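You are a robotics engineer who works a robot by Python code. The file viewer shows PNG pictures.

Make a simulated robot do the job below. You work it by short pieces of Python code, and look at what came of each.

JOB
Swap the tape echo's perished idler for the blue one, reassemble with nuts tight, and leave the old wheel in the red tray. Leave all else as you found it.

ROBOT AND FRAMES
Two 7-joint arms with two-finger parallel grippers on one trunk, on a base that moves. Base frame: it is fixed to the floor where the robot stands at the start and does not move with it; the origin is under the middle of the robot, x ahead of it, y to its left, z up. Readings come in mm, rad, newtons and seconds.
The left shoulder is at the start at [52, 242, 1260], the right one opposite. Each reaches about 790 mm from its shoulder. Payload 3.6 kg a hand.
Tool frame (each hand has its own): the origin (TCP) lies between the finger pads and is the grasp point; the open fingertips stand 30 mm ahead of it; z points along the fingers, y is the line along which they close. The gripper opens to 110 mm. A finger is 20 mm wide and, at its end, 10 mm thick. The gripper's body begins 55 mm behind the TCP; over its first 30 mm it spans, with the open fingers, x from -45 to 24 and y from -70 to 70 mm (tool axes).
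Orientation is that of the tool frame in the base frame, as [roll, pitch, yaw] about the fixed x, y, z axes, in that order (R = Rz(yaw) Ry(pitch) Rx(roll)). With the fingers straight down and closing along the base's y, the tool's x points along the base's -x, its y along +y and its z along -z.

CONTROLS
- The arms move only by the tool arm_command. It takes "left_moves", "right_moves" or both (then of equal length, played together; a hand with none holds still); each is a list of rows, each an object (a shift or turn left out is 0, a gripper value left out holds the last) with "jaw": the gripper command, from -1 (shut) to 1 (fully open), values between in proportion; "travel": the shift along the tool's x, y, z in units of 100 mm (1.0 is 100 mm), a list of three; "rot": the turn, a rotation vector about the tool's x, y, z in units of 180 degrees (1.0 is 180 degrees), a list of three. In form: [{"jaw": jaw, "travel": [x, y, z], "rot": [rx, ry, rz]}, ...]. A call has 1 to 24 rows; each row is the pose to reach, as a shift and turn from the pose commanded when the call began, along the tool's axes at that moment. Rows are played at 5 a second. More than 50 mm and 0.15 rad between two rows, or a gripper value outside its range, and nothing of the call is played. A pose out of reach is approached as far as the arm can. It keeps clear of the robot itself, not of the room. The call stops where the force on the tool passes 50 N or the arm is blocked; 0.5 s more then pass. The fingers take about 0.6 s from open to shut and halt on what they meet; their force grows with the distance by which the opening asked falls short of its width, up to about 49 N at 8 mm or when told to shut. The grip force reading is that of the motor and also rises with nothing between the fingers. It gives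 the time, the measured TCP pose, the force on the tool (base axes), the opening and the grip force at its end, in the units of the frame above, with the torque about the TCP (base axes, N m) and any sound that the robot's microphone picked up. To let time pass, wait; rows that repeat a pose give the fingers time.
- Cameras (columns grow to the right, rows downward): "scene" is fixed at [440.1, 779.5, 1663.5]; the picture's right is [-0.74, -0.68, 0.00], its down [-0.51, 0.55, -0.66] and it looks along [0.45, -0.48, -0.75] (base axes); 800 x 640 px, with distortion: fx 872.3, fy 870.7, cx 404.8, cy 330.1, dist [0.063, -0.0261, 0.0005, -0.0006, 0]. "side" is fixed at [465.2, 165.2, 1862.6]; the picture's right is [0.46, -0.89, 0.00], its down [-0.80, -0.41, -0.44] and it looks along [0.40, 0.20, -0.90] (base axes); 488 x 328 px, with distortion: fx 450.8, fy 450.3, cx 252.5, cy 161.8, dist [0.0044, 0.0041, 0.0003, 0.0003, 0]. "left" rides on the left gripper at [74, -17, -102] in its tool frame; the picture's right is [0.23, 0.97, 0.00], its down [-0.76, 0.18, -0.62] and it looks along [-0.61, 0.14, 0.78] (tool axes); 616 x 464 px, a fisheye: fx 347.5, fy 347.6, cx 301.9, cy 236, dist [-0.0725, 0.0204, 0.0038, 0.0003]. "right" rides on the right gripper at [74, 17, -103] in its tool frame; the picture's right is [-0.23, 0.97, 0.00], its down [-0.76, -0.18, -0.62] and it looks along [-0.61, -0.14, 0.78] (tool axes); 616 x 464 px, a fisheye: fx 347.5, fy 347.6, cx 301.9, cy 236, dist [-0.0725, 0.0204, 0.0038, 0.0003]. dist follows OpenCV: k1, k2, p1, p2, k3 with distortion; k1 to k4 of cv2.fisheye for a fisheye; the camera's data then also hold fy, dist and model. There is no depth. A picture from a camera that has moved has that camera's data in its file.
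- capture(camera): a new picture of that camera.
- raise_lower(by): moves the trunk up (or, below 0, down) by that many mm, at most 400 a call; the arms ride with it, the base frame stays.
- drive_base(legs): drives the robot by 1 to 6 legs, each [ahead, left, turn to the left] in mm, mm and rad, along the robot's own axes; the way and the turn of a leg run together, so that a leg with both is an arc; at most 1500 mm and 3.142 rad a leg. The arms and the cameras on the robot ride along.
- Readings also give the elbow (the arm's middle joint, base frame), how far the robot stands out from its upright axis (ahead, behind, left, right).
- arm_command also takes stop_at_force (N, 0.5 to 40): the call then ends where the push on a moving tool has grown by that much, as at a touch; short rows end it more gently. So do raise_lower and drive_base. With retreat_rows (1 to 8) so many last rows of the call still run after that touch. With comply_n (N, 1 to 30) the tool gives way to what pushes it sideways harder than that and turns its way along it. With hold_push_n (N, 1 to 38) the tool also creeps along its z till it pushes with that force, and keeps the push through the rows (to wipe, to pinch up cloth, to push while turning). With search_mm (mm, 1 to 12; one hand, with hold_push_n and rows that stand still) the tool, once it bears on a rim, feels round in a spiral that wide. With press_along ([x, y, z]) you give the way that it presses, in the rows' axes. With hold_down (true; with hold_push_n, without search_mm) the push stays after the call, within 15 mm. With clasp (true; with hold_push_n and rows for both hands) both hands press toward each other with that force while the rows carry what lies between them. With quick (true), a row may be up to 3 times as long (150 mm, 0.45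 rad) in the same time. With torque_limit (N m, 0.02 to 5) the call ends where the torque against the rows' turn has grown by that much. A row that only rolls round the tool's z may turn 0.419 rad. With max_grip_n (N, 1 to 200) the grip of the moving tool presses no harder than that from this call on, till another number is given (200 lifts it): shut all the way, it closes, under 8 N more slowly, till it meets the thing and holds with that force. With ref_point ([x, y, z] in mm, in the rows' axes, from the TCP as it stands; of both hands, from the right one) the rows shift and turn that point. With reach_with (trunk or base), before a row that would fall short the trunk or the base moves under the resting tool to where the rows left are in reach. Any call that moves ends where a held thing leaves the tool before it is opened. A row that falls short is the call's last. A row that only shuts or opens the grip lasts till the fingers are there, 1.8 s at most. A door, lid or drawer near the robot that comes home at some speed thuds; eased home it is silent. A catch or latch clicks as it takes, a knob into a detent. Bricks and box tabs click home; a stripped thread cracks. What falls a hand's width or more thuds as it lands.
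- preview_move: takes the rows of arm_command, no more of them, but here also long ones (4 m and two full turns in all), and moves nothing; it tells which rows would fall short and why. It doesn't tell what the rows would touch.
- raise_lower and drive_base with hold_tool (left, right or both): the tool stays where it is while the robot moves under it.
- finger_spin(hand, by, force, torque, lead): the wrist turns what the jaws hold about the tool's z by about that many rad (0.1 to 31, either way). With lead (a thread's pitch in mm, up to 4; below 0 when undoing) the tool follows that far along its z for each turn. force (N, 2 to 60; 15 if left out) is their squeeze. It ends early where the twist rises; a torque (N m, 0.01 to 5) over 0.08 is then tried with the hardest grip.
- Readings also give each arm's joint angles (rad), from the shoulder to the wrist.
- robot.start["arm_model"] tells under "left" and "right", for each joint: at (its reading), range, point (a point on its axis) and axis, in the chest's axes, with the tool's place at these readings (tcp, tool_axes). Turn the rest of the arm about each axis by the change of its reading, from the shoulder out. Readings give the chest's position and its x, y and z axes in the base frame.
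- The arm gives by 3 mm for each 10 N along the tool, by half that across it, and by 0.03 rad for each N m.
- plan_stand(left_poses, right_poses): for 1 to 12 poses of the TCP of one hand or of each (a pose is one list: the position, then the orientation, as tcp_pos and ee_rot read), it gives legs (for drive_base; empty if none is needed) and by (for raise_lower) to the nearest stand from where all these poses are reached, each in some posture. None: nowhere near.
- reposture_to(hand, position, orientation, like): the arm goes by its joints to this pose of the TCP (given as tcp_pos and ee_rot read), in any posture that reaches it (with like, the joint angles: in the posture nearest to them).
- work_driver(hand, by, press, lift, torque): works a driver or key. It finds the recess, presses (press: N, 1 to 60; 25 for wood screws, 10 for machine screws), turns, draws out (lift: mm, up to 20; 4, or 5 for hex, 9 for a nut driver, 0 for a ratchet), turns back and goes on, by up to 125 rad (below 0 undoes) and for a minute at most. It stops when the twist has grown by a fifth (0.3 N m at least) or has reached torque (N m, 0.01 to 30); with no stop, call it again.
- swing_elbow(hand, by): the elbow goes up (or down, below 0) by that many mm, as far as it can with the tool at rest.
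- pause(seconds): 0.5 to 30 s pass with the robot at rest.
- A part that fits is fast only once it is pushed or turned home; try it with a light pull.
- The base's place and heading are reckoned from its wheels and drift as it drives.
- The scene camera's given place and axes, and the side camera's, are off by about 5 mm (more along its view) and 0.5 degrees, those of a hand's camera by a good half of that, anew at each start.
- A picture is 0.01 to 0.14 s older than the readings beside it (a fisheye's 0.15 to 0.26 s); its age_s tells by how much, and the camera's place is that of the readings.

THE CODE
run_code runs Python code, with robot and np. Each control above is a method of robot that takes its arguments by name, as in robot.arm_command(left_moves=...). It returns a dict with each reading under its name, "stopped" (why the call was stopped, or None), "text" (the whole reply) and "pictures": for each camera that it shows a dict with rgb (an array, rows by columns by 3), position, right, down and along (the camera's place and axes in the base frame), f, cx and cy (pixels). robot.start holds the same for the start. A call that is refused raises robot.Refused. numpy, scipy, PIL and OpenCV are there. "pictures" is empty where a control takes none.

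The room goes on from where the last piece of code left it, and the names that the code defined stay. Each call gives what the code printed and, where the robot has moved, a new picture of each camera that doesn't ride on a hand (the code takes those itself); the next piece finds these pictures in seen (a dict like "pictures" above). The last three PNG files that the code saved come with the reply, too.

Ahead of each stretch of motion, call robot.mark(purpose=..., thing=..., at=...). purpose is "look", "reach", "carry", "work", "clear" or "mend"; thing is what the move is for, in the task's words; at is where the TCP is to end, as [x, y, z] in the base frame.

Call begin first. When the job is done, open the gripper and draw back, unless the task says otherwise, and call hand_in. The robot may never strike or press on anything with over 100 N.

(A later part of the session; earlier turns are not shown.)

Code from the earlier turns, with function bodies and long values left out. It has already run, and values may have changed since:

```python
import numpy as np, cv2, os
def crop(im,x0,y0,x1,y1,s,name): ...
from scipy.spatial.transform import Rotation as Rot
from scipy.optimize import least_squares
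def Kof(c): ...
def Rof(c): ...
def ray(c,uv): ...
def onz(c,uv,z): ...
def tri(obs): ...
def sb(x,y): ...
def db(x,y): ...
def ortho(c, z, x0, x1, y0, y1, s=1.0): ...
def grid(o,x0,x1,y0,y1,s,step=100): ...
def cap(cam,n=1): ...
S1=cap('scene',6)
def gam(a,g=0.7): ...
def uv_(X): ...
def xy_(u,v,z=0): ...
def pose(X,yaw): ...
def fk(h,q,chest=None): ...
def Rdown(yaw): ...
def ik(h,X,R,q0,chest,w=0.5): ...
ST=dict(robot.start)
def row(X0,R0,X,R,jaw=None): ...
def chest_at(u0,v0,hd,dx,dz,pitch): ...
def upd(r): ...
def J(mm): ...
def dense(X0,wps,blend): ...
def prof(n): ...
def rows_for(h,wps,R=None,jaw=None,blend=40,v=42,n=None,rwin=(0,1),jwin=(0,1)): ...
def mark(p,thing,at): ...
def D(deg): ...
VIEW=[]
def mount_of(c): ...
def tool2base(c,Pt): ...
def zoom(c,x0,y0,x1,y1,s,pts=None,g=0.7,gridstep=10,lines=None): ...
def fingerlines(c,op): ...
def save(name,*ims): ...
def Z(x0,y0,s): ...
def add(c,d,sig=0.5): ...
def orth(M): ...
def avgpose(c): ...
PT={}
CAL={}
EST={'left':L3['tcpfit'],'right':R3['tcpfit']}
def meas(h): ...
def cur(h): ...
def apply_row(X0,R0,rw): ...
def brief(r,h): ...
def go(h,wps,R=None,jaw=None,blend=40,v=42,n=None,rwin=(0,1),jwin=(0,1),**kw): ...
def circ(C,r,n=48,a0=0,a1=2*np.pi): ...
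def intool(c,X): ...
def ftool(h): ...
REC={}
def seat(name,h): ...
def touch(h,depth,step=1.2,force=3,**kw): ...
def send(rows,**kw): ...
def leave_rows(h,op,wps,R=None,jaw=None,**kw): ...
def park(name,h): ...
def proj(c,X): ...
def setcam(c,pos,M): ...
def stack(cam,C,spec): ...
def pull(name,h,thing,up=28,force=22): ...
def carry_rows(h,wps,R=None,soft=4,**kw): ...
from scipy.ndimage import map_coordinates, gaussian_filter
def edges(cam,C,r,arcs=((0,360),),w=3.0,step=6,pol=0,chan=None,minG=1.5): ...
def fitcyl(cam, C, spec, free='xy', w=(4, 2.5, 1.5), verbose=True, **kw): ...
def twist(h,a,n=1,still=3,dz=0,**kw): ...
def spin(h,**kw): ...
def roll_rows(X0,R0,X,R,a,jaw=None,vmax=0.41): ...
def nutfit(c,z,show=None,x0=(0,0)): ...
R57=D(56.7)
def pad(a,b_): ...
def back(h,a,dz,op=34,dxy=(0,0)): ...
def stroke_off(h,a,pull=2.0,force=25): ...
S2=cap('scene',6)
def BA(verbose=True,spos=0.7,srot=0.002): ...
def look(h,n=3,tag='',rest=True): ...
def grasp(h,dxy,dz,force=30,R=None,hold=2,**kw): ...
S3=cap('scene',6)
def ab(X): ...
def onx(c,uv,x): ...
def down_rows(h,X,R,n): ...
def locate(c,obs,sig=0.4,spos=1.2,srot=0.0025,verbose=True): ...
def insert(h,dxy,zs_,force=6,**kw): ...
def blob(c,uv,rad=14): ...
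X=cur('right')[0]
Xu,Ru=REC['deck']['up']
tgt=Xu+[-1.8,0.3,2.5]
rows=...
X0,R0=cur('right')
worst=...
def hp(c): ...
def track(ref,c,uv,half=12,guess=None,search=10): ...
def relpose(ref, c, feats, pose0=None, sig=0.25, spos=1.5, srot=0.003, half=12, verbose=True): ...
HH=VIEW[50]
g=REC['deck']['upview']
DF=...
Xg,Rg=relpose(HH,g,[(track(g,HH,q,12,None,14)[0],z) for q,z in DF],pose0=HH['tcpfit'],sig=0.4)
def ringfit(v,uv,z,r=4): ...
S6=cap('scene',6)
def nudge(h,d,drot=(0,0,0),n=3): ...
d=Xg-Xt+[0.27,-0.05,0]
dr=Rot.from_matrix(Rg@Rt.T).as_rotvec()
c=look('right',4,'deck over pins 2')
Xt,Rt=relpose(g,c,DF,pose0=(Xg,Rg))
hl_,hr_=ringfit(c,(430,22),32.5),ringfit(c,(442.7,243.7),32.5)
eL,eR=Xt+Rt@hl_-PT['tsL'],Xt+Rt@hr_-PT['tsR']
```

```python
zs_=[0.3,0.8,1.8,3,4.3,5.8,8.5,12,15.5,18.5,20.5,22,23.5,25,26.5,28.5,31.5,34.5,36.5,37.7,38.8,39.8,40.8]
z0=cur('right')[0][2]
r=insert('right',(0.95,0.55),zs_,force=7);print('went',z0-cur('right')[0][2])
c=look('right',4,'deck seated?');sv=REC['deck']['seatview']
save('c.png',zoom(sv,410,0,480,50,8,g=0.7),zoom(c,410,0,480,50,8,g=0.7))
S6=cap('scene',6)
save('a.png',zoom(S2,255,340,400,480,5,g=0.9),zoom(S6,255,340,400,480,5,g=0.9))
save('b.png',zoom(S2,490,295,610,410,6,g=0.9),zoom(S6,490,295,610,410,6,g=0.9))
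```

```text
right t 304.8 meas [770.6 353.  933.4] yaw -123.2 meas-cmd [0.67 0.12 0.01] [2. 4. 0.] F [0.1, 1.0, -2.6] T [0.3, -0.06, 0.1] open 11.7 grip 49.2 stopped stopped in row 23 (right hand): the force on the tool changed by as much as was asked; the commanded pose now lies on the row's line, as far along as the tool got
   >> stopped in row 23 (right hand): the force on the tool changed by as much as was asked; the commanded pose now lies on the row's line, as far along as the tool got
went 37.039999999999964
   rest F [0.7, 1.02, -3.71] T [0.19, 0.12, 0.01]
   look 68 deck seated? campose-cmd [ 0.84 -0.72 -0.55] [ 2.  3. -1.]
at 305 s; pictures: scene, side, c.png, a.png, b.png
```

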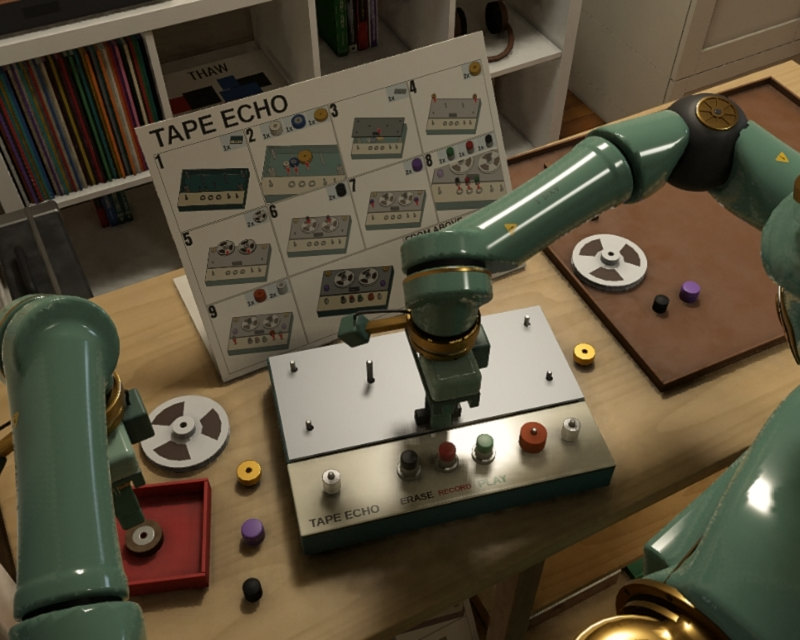

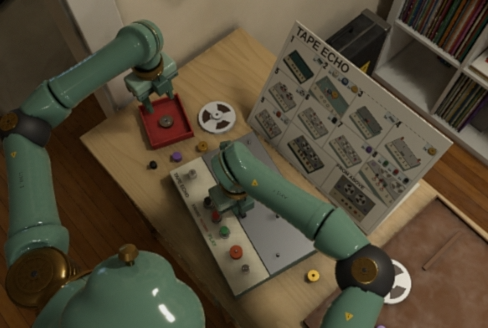

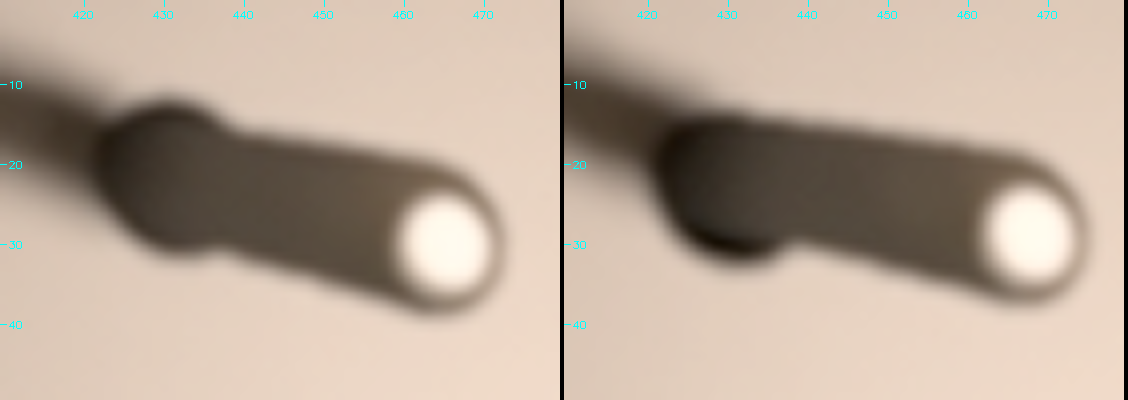

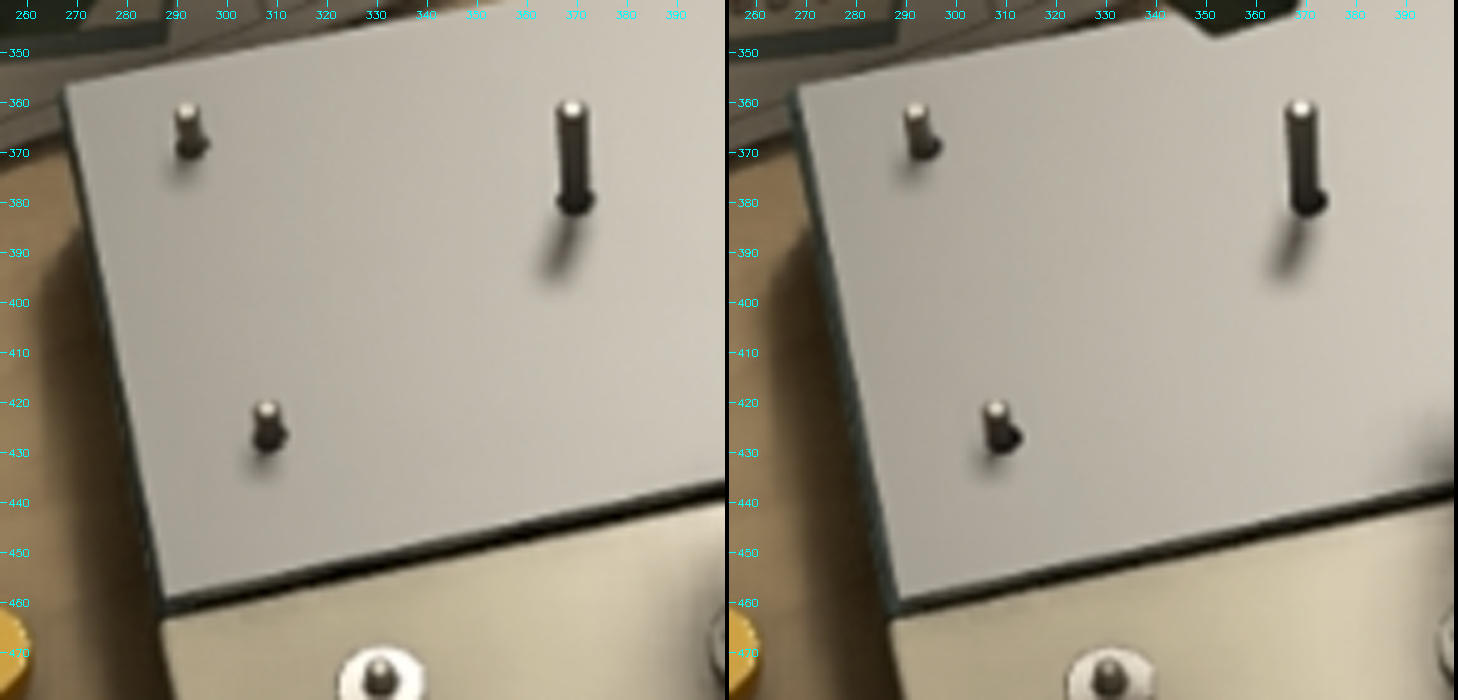

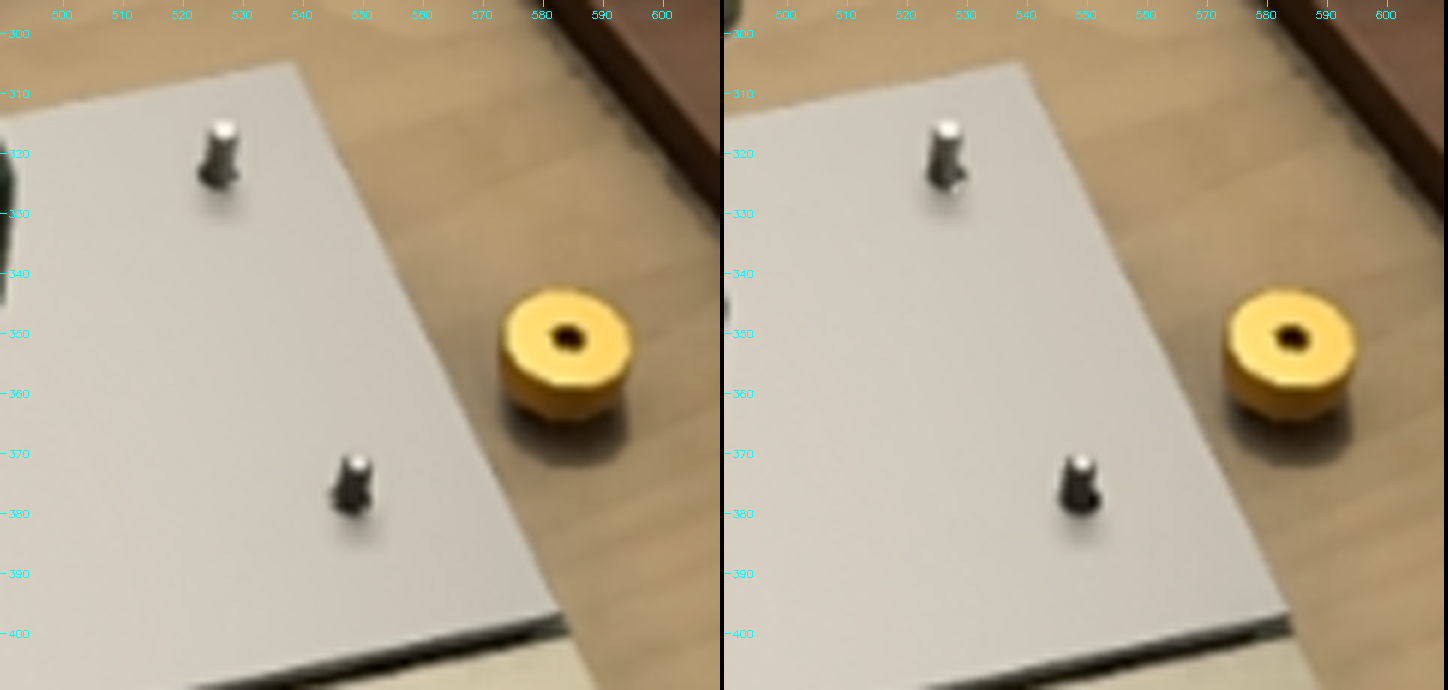

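```python
def avgtrue(v): return avgpose(v)
def bias(h,k=3):
    vs=[v for v in VIEW if v['hand']==h and 'cmd' in v][-k:]
    return np.mean([avgpose(v)[0]-v['cmd'][0] for v in vs],0),np.mean([Rot.from_matrix(avgpose(v)[1]@v['cmd'][1].T).as_rotvec() for v in vs],0)
def anchor(h):
    # re-base the bookkeeping on the rested readings
    v=[v for v in VIEW if v['hand']==h][-1];EST[h]=avgpose(v)
def path_rows(h,wps,R,n,jaw=None,blend=30,start=None,rot=None,rwin=(0,1)):
    X0,R0=cur(h);Xs=X0 if start is None else start
    out,s=dense(Xs,wps,blend);f=prof(n)
    vv=np.ones(n);vv[0]=.5;vv[-2:]=[.6,.2];vv[:int(rwin[0]*n)]=0
    if rwin[1]<1: vv[int(rwin[1]*n):]=0
    g=np.cumsum(vv)/vv.sum()
    rv=Rot.from_matrix(R0.T@R).as_rotvec() if rot is None else np.array([0,0,rot])
    assert np.diff(np.r_[0,g]).max()*np.linalg.norm(rv)<0.149,np.diff(np.r_[0,g]).max()*np.linalg.norm(rv)
    assert np.diff(np.r_[0,f]).max()*s[-1]<49.5
    return [row(X0,R0,np.array([np.interp(a*s[-1],s,out[:,k]) for k in range(3)]),R0@Rot.from_rotvec(rv*b_).as_matrix(),None if jaw is None else J(jaw)) for a,b_ in zip(f,g)]
anchor('right');EST['left']=(EST['left'][0]+[0.6,-1.5,0.1],EST['left'][1])
X0,R0=cur('right');Xd=X0+[0.35,0.5,-1.3]
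pR=avgpose(REC['nutR']['parkview'])[0]+[0,0,2.5];pL=avgpose(REC['nutL']['parkview'])[0]+[0,0,2.5];print(pR,pL)
RN=D(-3.3)
rr=[row(X0,R0,Xd,R0)]*2+[row(X0,R0,Xd,R0,J(30))]*2
body=path_rows('right',[np.r_[Xd[:2],985],np.r_[pR[:2],985],pR],RN,20,blend=[22,25],start=Xd,rwin=(0.1,0.92))
for w in body[4:]: w['jaw']=J(42)
rr+=body
Xl=cur('left')[0]
rl=path_rows('left',[np.r_[pL[:2],975],pL],R57,24,jaw=42,blend=25,rwin=(0,0.9))
print(robot.preview_move(left_moves=rl,right_moves=rr)['text'])
for nm,rows,h in (('L',rl,'left'),('R',rr,'right')):
    print(nm,[(int(apply_row(*cur(h),w)[0][2]),int(np.degrees(w['rot'][2]*np.pi))) for w in rows])
```

```text
[721.27 141.24 885.96] [890.55 520.25 885.27]
every row is in reach
L [(975, -4), (975, -12), (975, -20), (975, -28), (975, -36), (975, -44), (975, -52), (975, -60), (975, -68), (975, -76), (975, -85), (974, -93), (971, -101), (965, -109), (956, -117), (947, -125), (937, -133), (928, -141), (919, -149), (909, -157), (900, -165), (892, -165), (887, -165), (885, -165)]
R [(931, 0), (931, 0), (931, 0), (931, 0), (938, 0), (952, 0), (972, -7), (984, -14), (985, -22), (985, -29), (985, -37), (985, -44), (985, -52), (985, -59), (985, -67), (985, -74), (984, -82), (976, -89), (957, -97), (937, -104), (917, -112), (900, -119), (889, -119), (885, -119)]
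at 305 s; pictures: scene, side
```

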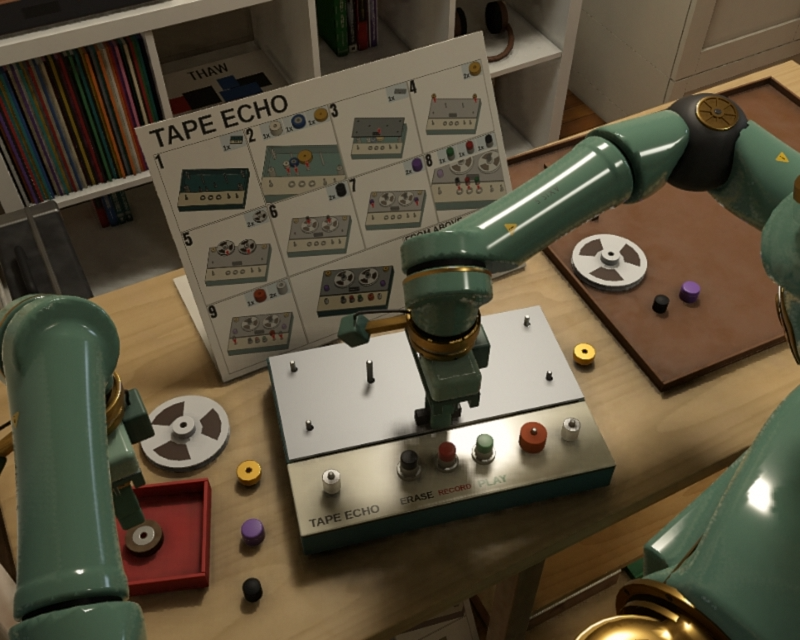

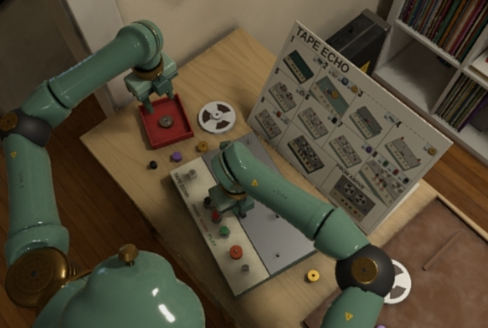

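```python
for w in rr[8:]: w['jaw']=J(36)
mark('reach','nuts',pR)
r=send({'left':rl,'right':rr});print(r['left_joint angles'],r['right_joint angles'])
cl=look('left',4,'nutL pre');cr=look('right',4,'nutR pre',rest=False)
def nutfit2(v,z=19.5,x0=(0,0),free='xy'):
    x,e,l=fitcyl(v['tool'],[x0[0],x0[1],z],[(0,12.7,((100,260),)),(0,3.2,((0,360),),1)],free,chan=(1,0.3,-1),w=(5,2.5,1.5))
    return x,e,l
ims=[]
for v,z in ((REC['nutL']['parkview'],18),(cl,20.5),(REC['nutR']['parkview'],20),(cr,22.5)):
    x,e,l=nutfit2(v,z);ims.append(zoom(v,260,140,340,230,5,g=0.7,pts=e,lines=l))
save('a.png',*ims)
```

```text
left t 310.4 meas [892.6 521.6 884.7] yaw 56.8 meas-cmd [ 2.05  1.35 -0.57] [5. 4. 1.] F [-0.4, -0.6, 0.0] T [0.01, -0.02, -0.01] open 41.6 grip 0.1 stopped None
right t 310.4 meas [720.9 140.2 883.9] yaw -3.1 meas-cmd [-0.37 -1.04 -2.06] [-0.  2.  3.] F [-0.8, 1.5, 0.4] T [0.03, -0.02, 0.01] open 36.0 grip 0.0 stopped None
[2.046, 0.845, -1.911, 1.667, 2.206, -1.667, 2.412] [2.114, 0.595, -1.929, 2.105, -1.902, 1.532, -2.217]
   rest F [0.26, -0.1, 0.44] T [0.01, 0.01, -0.02]
   look 69 nutL pre campose-cmd [2.42 1.02 1.32] [1. 0. 2.]
   look 70 nutR pre campose-cmd [ 0.69 -1.55 -2.59] [-2.  2.  0.]
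   fit [-0.39 -0.16 18.    0.  ] n 82 med 0.19
   fit [ 0.81 -0.02 20.5   0.  ] n 87 med 0.18
   fit [ 0.46 -0.19 20.    0.  ] n 83 med 0.47
   fit [-0.36  0.58 22.5   0.  ] n 85 med 0.52
at 311 s; pictures: scene, side, a.png
```

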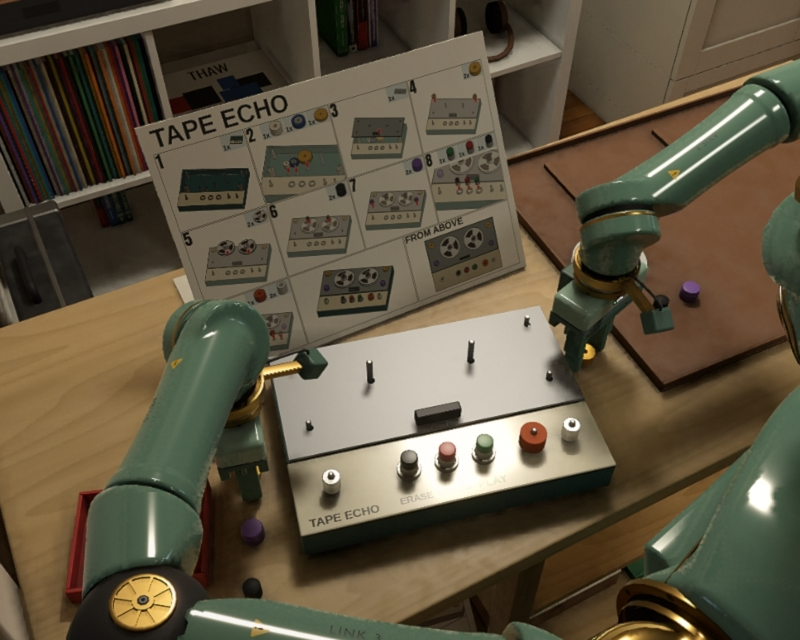

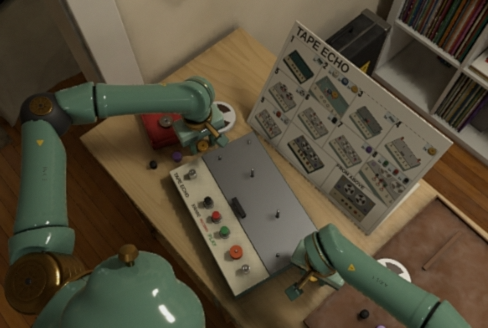

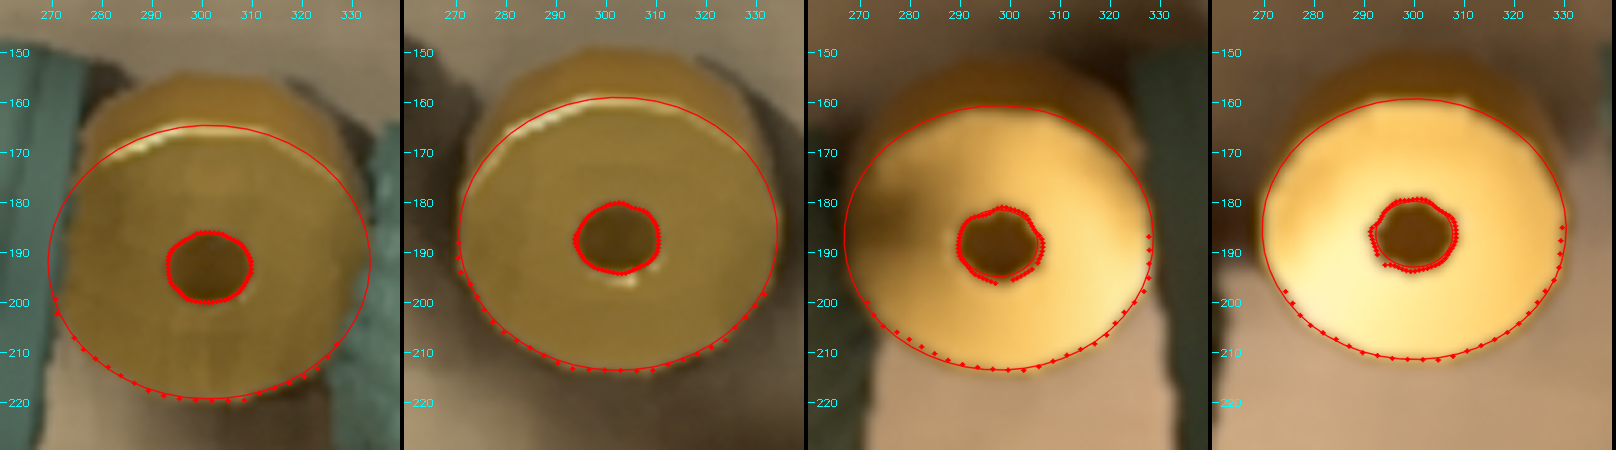

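```python
def overlay(c,keys,s=2,g=0.8,cam='cal'):
    o=zoom(c,0,0,616,464,s,g=g,gridstep=0)
    for k in keys:
        p=proj(c[cam],PT[k])
        if 0<p[0]<616 and 0<p[1]<464:
            q=(int((p[0]+.5)*s),int((p[1]+.5)*s));cv2.circle(o,q,2,(255,0,0),-1);cv2.putText(o,k,(q[0]+5,q[1]-5),0,0.45,(255,255,0),1)
    return o
KEYS=['tnL','tpL','tsL','tnR','tpR','tsR','pBL','pBR','pFL','pFR','silL','silR','shBL','shBR']
save('a.png',overlay(cl,KEYS));save('b.png',overlay(cr,KEYS))
```

```text
at 311 s; pictures: a.png, b.png
```

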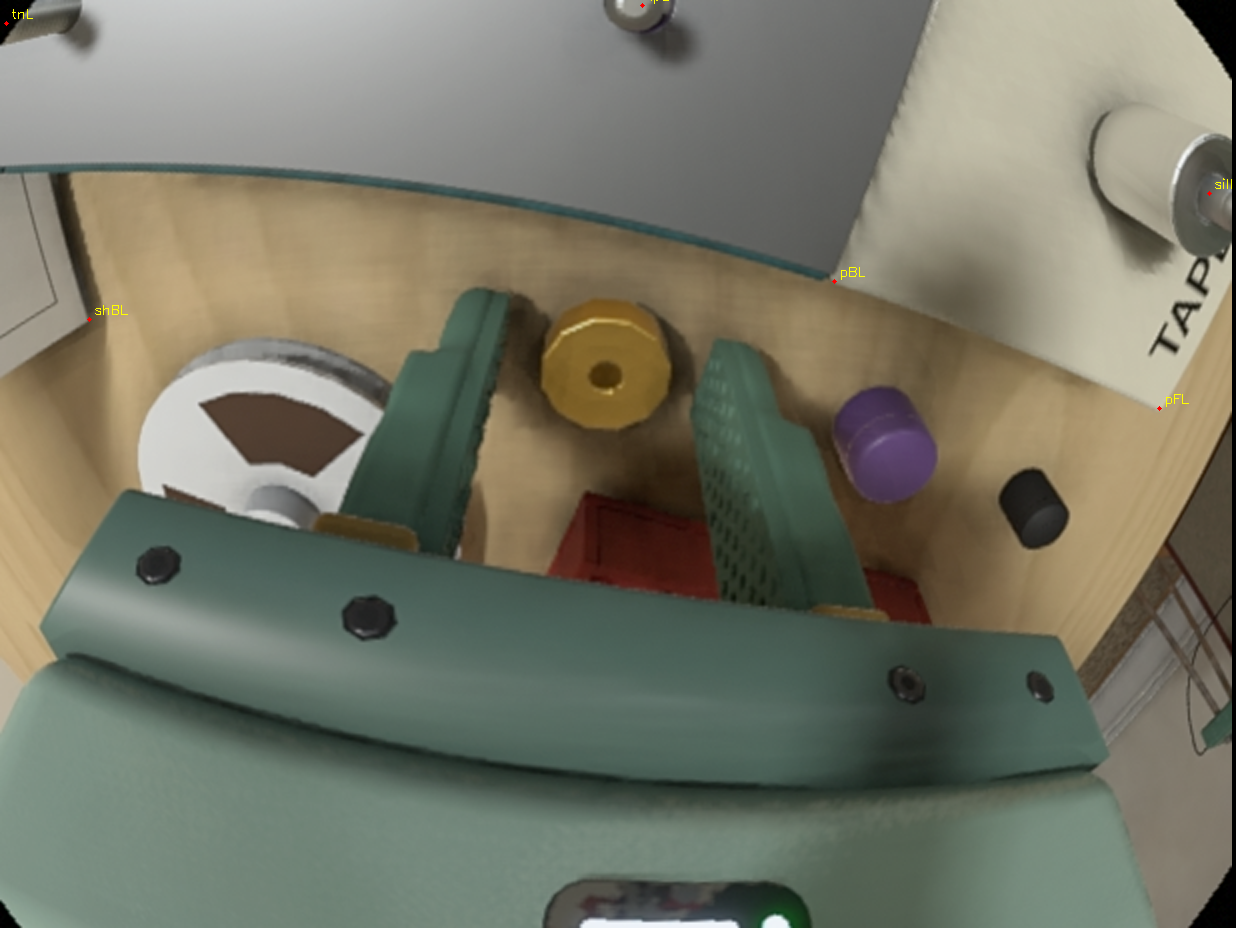

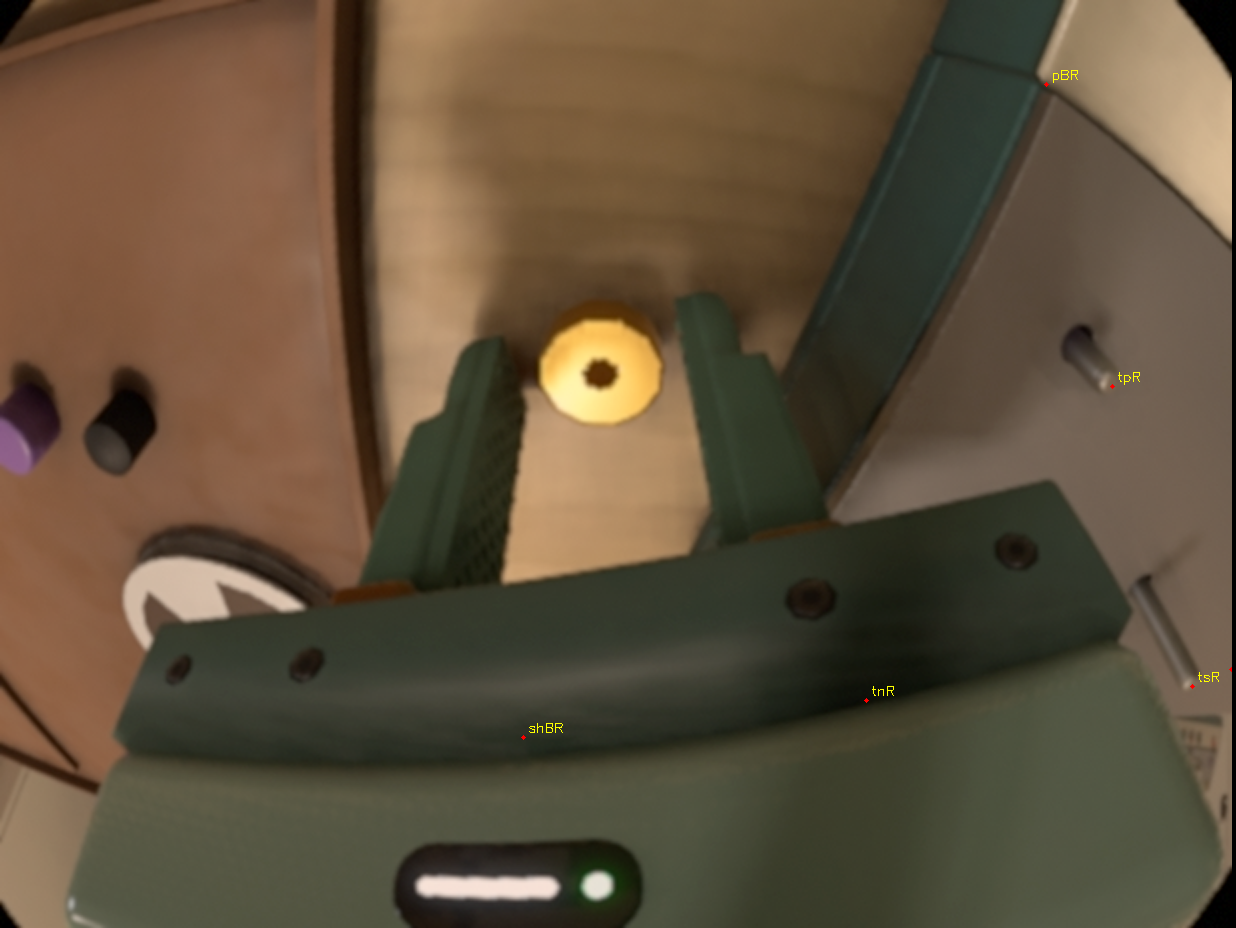

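```python
from PIL import Image
s=cap('scene',2); a=cap('left',2); b=cap('right',2)
save('sc',s['rgb']); save('h',a['rgb'],b['rgb'])
for k in ['nutL','nutR']:
    for kk in ['seat','up','park','off']:
        if kk in REC[k]: print(k,kk,np.round(REC[k][kk][0],2))
    print(REC[k]['width'])
```

```text
Traceback (most recent call last):
  File "code89", line 4, in <module>
    save('sc',s['rgb']); save('h',a['rgb'],b['rgb'])
    ~~~~^^^^^^^^^^^^^^^
  File "code18", line 31, in save
    Image.fromarray(np.hstack([np.pad(i,((0,h-i.shape[0]),(0,4),(0,0))) for i in ims])).save(name)
    ~~~~~~~~~~~~~~~~~~~~~~~~~~~~~~~~~~~~~~~~~~~~~~~~~~~~~~~~~~~~~~~~~~~~~~~~~~~~~~~~~~~~~~~~^^^^^^
ValueError: unknown file extension:
at 311 s; pictures: none, as the robot has not moved
```

```python
save('sc.png',s['rgb']); save('h.png',a['rgb'],b['rgb'])
for k in ['nutL','nutR']:
    for kk in ['seat','up','park','off']:
        if kk in REC[k]: print(k,kk,REC[k][kk][0] if isinstance(REC[k][kk],(tuple,list)) else REC[k][kk])
    print(REC[k]['width'])
```

```text
nutL seat [935.12 411.49 932.  ]
nutL up [933.39 411.45 956.  ]
nutL park [889.  521.  881.9]
24.8
nutR seat [782.77 181.8  932.88]
nutR up [783.07 181.8  959.46]
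nutR park [721.97 141.61 882.8 ]
nutR off [782.77 181.8  938.46]
25.2
at 311 s; pictures: sc.png, h.png
```

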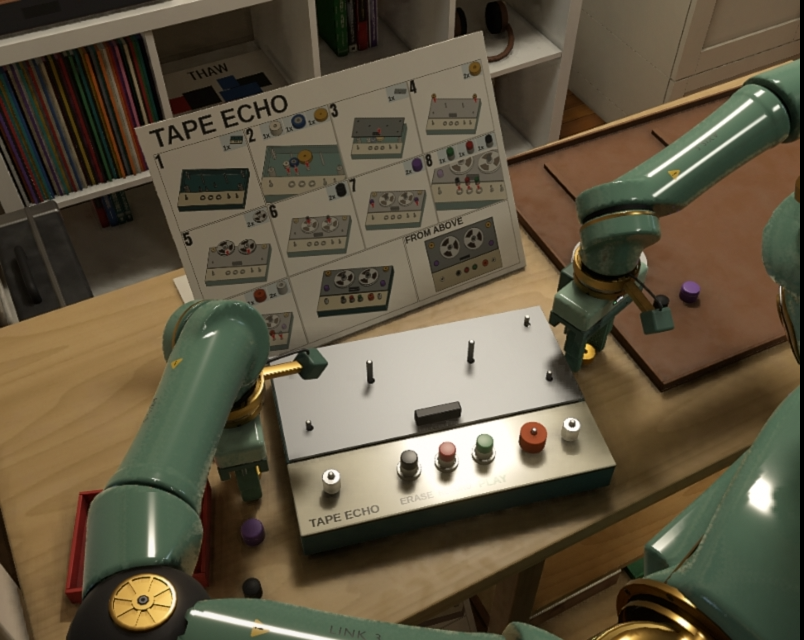

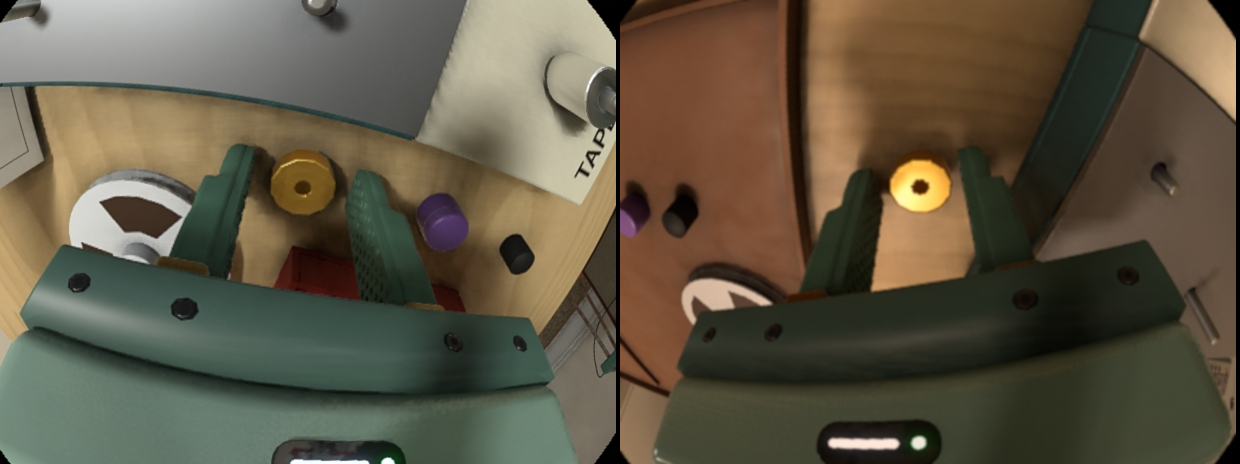

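```python
vl=look('left',4,'nutL pre b',rest=False); vr=look('right',4,'nutR pre b',rest=False)
ims=[]
for v,z,nm in((vl,20.3,'L'),(vr,19.8,'R')):
    print(nm,avgpose(v)[0])
    for zz in(z-1,z,z+1):
        x,e,l=nutfit2(v,zz,(0.8,0))
    x,e,l=nutfit2(v,z,(0.8,0))
    ims.append(zoom(v,250,140,350,230,6,lines=l,g=1.0))
save('n.png',*ims)
ims=[zoom(VIEW[i],250,140,350,240,4,g=1.0) for i in(16,22,23)]
save('l.png',*ims)
ims=[zoom(VIEW[i],250,140,350,240,4,g=1.0) for i in(38,45,47)]
save('r.png',*ims)
```

```text
look 71 nutL pre b campose-cmd [2.42 1.02 1.32] [1. 0. 2.]
   look 72 nutR pre b campose-cmd [ 0.69 -1.55 -2.59] [-2.  2.  0.]
L [892.69 521.33 885.79]
   fit [ 1.53 -0.19 19.3   0.  ] n 87 med 0.14
   fit [ 0.93 -0.05 20.3   0.  ] n 87 med 0.18
   fit [ 0.33  0.08 21.3   0.  ] n 87 med 0.28
   fit [ 0.93 -0.05 20.3   0.  ] n 87 med 0.18
R [721.38 139.89 883.79]
   fit [ 1.78  1.2  18.8   0.  ] n 79 med 0.43
   fit [ 1.26  1.11 19.8   0.  ] n 81 med 0.41
   fit [ 0.69  0.9  20.8   0.  ] n 83 med 0.41
   fit [ 1.26  1.11 19.8   0.  ] n 81 med 0.41
at 311 s; pictures: n.png, l.png, r.png
```

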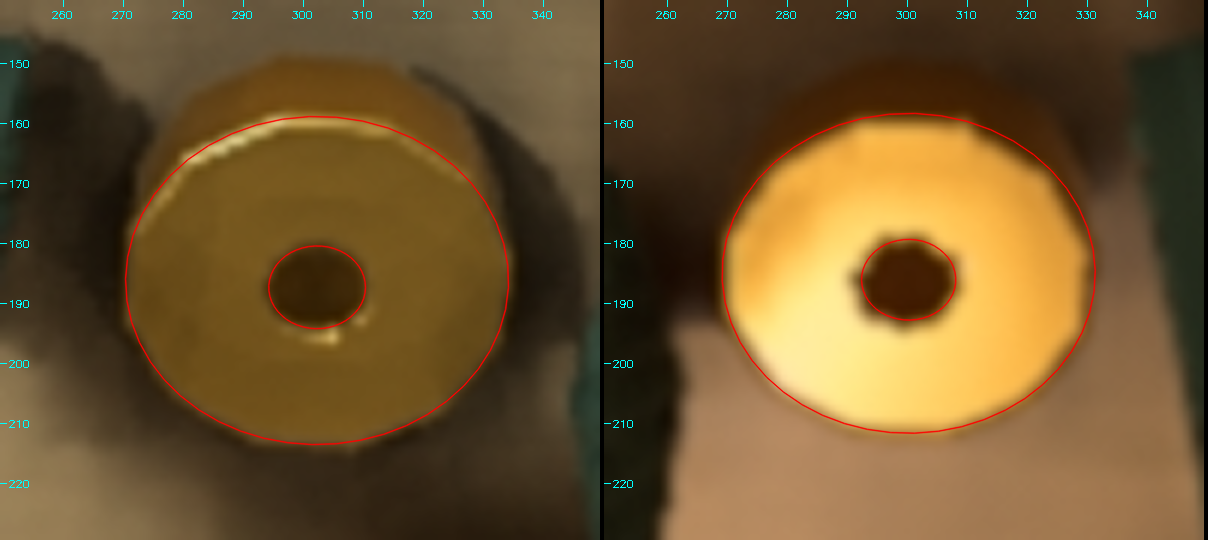

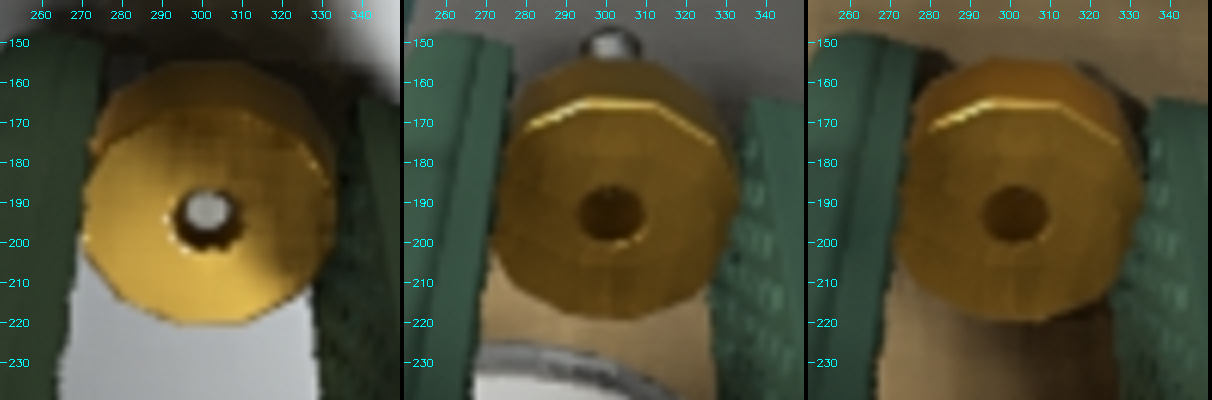

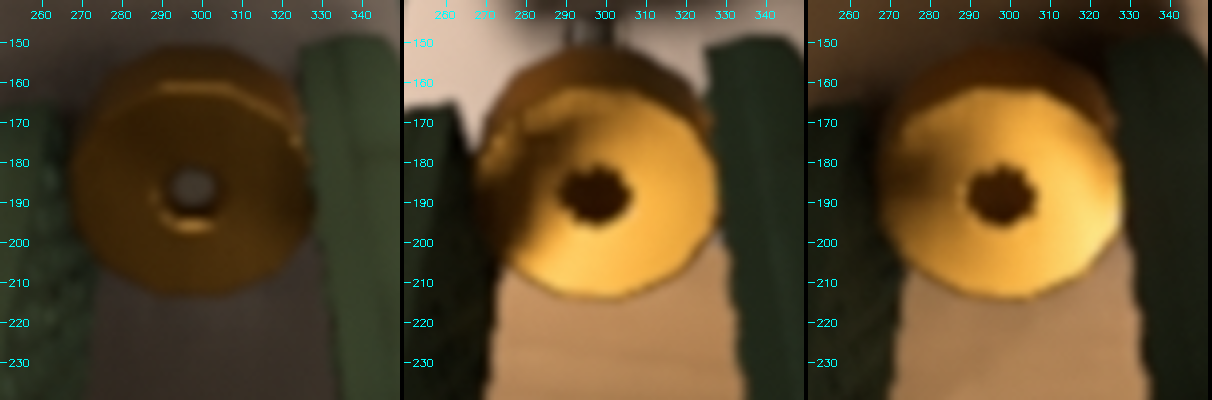

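```python
def grasp_rows(h,dxy,dz,R=None,hold=2,n=None):
    X0,R0=cur(h);X=X0+R0@np.array([dxy[0],dxy[1],0]);X[2]-=dz
    R=R0 if R is None else R
    n=n or max(2,int(np.ceil(dz/14))+1)
    rows=[]
    for i,f in enumerate(prof(n)):
        g=min(1,f*1.8);Xi=X0+(X-X0)*np.array([g,g,f])
        rows.append(row(X0,R0,Xi,R0@Rot.from_rotvec(Rot.from_matrix(R0.T@R).as_rotvec()*g).as_matrix()))
    rows+= [row(X0,R0,X,R)]*(2 if dz>8 else 1)+[row(X0,R0,X,R,-1)]*hold
    return rows,X
rl,Xl=grasp_rows('left',(0.7,0),2.3); rr,Xr=grasp_rows('right',(1.1,0.9),0.8)
mark('reach','the two nuts',Xl)
r=send({'left':rl,'right':rr},max_grip_n=25)
vl=look('left',3,'nutL regrip'); vr=look('right',3,'nutR regrip',rest=False)
ims=[]
for v,z,nm in((vl,18.3,'L'),(vr,19.0,'R')):
    print(nm,avgpose(v)[0])
    x,e,l=nutfit2(v,z,(0,0))
    ims.append(zoom(v,250,140,350,230,6,lines=l,g=1.0))
save('n.png',*ims)
```

```text
left t 312.8 meas [891.1 519.7 881.6] yaw 56.8 meas-cmd [ 0.94  0.04 -1.37] [-2.  2.  2.] F [-0.9, 0.8, -0.1] T [0.0, 0.03, 0.0] open 23.4 grip 23.5 stopped None
right t 312.8 meas [722.  141.9 884.1] yaw -3.2 meas-cmd [ 1.77 -0.3  -1.06] [-0.  4.  1.] F [-0.5, -0.4, 1.3] T [-0.04, 0.0, -0.02] open 23.1 grip 23.7 stopped None
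   rest F [-0.16, -0.67, -0.02] T [0.03, -0.01, -0.01]
   look 73 nutL regrip campose-cmd [ 1.54 -0.46  0.98] [-3.  0.  2.]
   look 74 nutR regrip campose-cmd [ 1.85  0.31 -1.08] [-2.  2.  0.]
L [891.4  519.45 882.83]
   fit [-0.06 -0.04 18.3   0.  ] n 82 med 0.31
R [722.04 142.2  884.09]
   fit [ 0.03 -0.   19.    0.  ] n 78 med 0.48
at 313 s; pictures: scene, side, n.png
```

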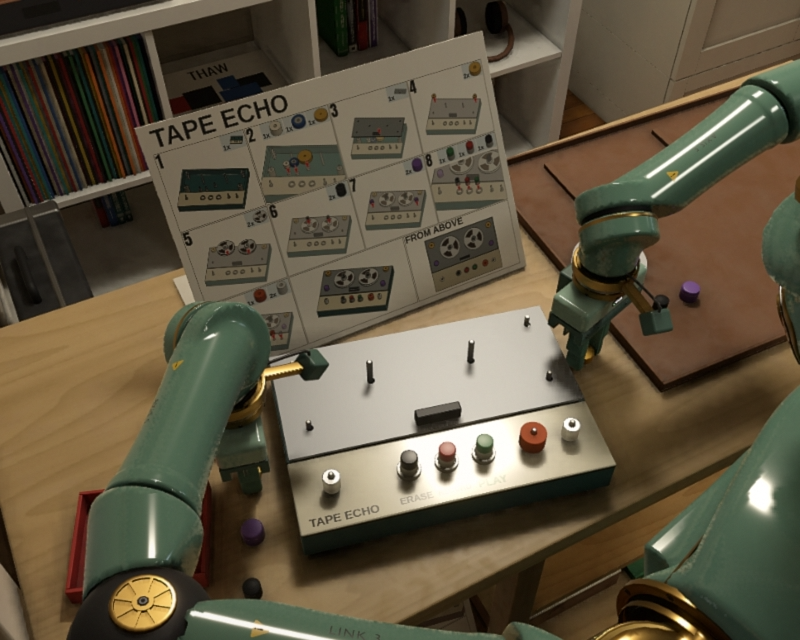

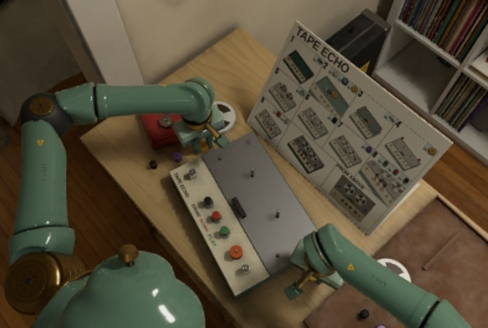

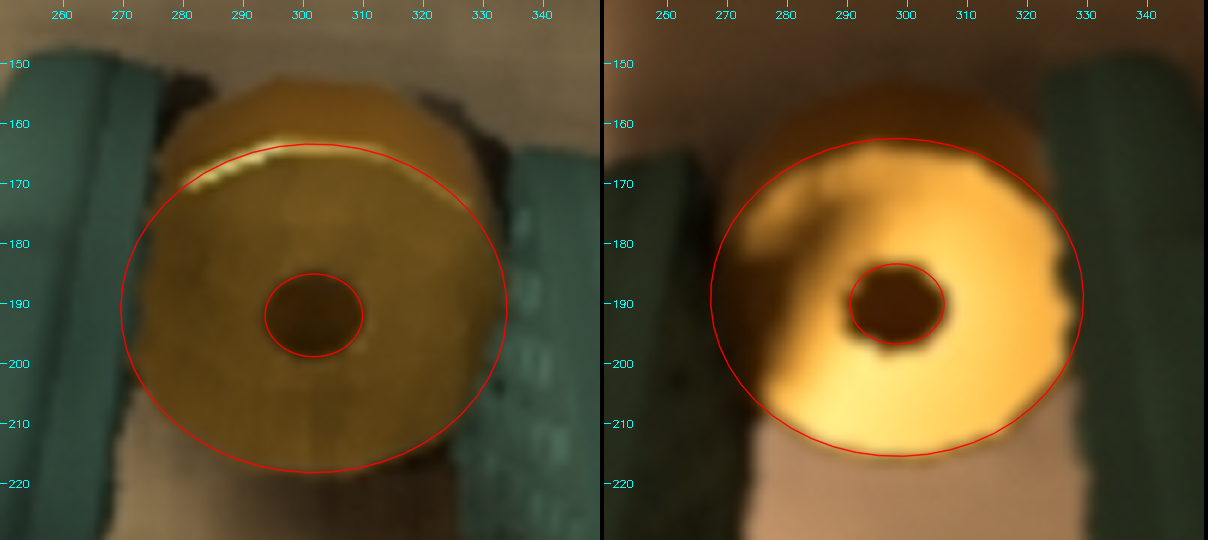

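```python
Xl,Rl=cur('left');Xr,Rr=cur('right')
TL=np.array([934.0,411.7,962.]);TR=np.array([782.6,181.6,963.])
rl=carry_rows('left',[np.r_[Xl[:2],975],np.r_[TL[:2],975],TL],R57,blend=30,v=30)
rr=carry_rows('right',[np.r_[Xr[:2],975],np.r_[TR[:2],975],TR],RN,blend=30,v=30,n=len(rl)-2)
rl,rr=pad(rl,rr);print(len(rl))
mark('carry','the two nuts',TL)
r=send({'left':rl,'right':rr})
vl=look('left',4,'nutL over stud'); vr=look('right',4,'nutR over stud',rest=False)
KEYS2=['tnL','tsL','tpL','tnR','tsR','tpR','pBL','pBR','pFL','pFR','silL','silR','shBL','shBR','rib1']
save('l.png',overlay(vl,KEYS2)); save('r.png',overlay(vr,KEYS2))
print(avgpose(vl)[0],avgpose(vr)[0])
```

```text
12
left t 316.1 meas [936.3 411.5 960.8] yaw 56.8 meas-cmd [ 2.3 -0.2 -1.2] [-4.  3.  2.] F [-0.1, 0.2, -0.3] T [0.06, 0.03, 0.02] open 23.4 grip 23.2 stopped None
right t 316.1 meas [783.9 180.8 961.6] yaw -3.2 meas-cmd [ 1.3 -0.8 -1.4] [-0.  4.  1.] F [0.4, 0.4, -0.5] T [0.0, 0.01, 0.04] open 23.1 grip 23.7 stopped None
   rest F [0.02, 0.09, -0.24] T [-0.01, -0.01, 0.0]
   look 75 nutL over stud campose-cmd [ 1.77 -0.91  1.  ] [-3.  1.  3.]
   look 76 nutR over stud campose-cmd [ 1.84 -0.33 -0.86] [-2.  3.  1.]
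[936.09 411.2  962.05] [784.17 181.04 961.92]
at 317 s; pictures: scene, side, l.png, r.png
```

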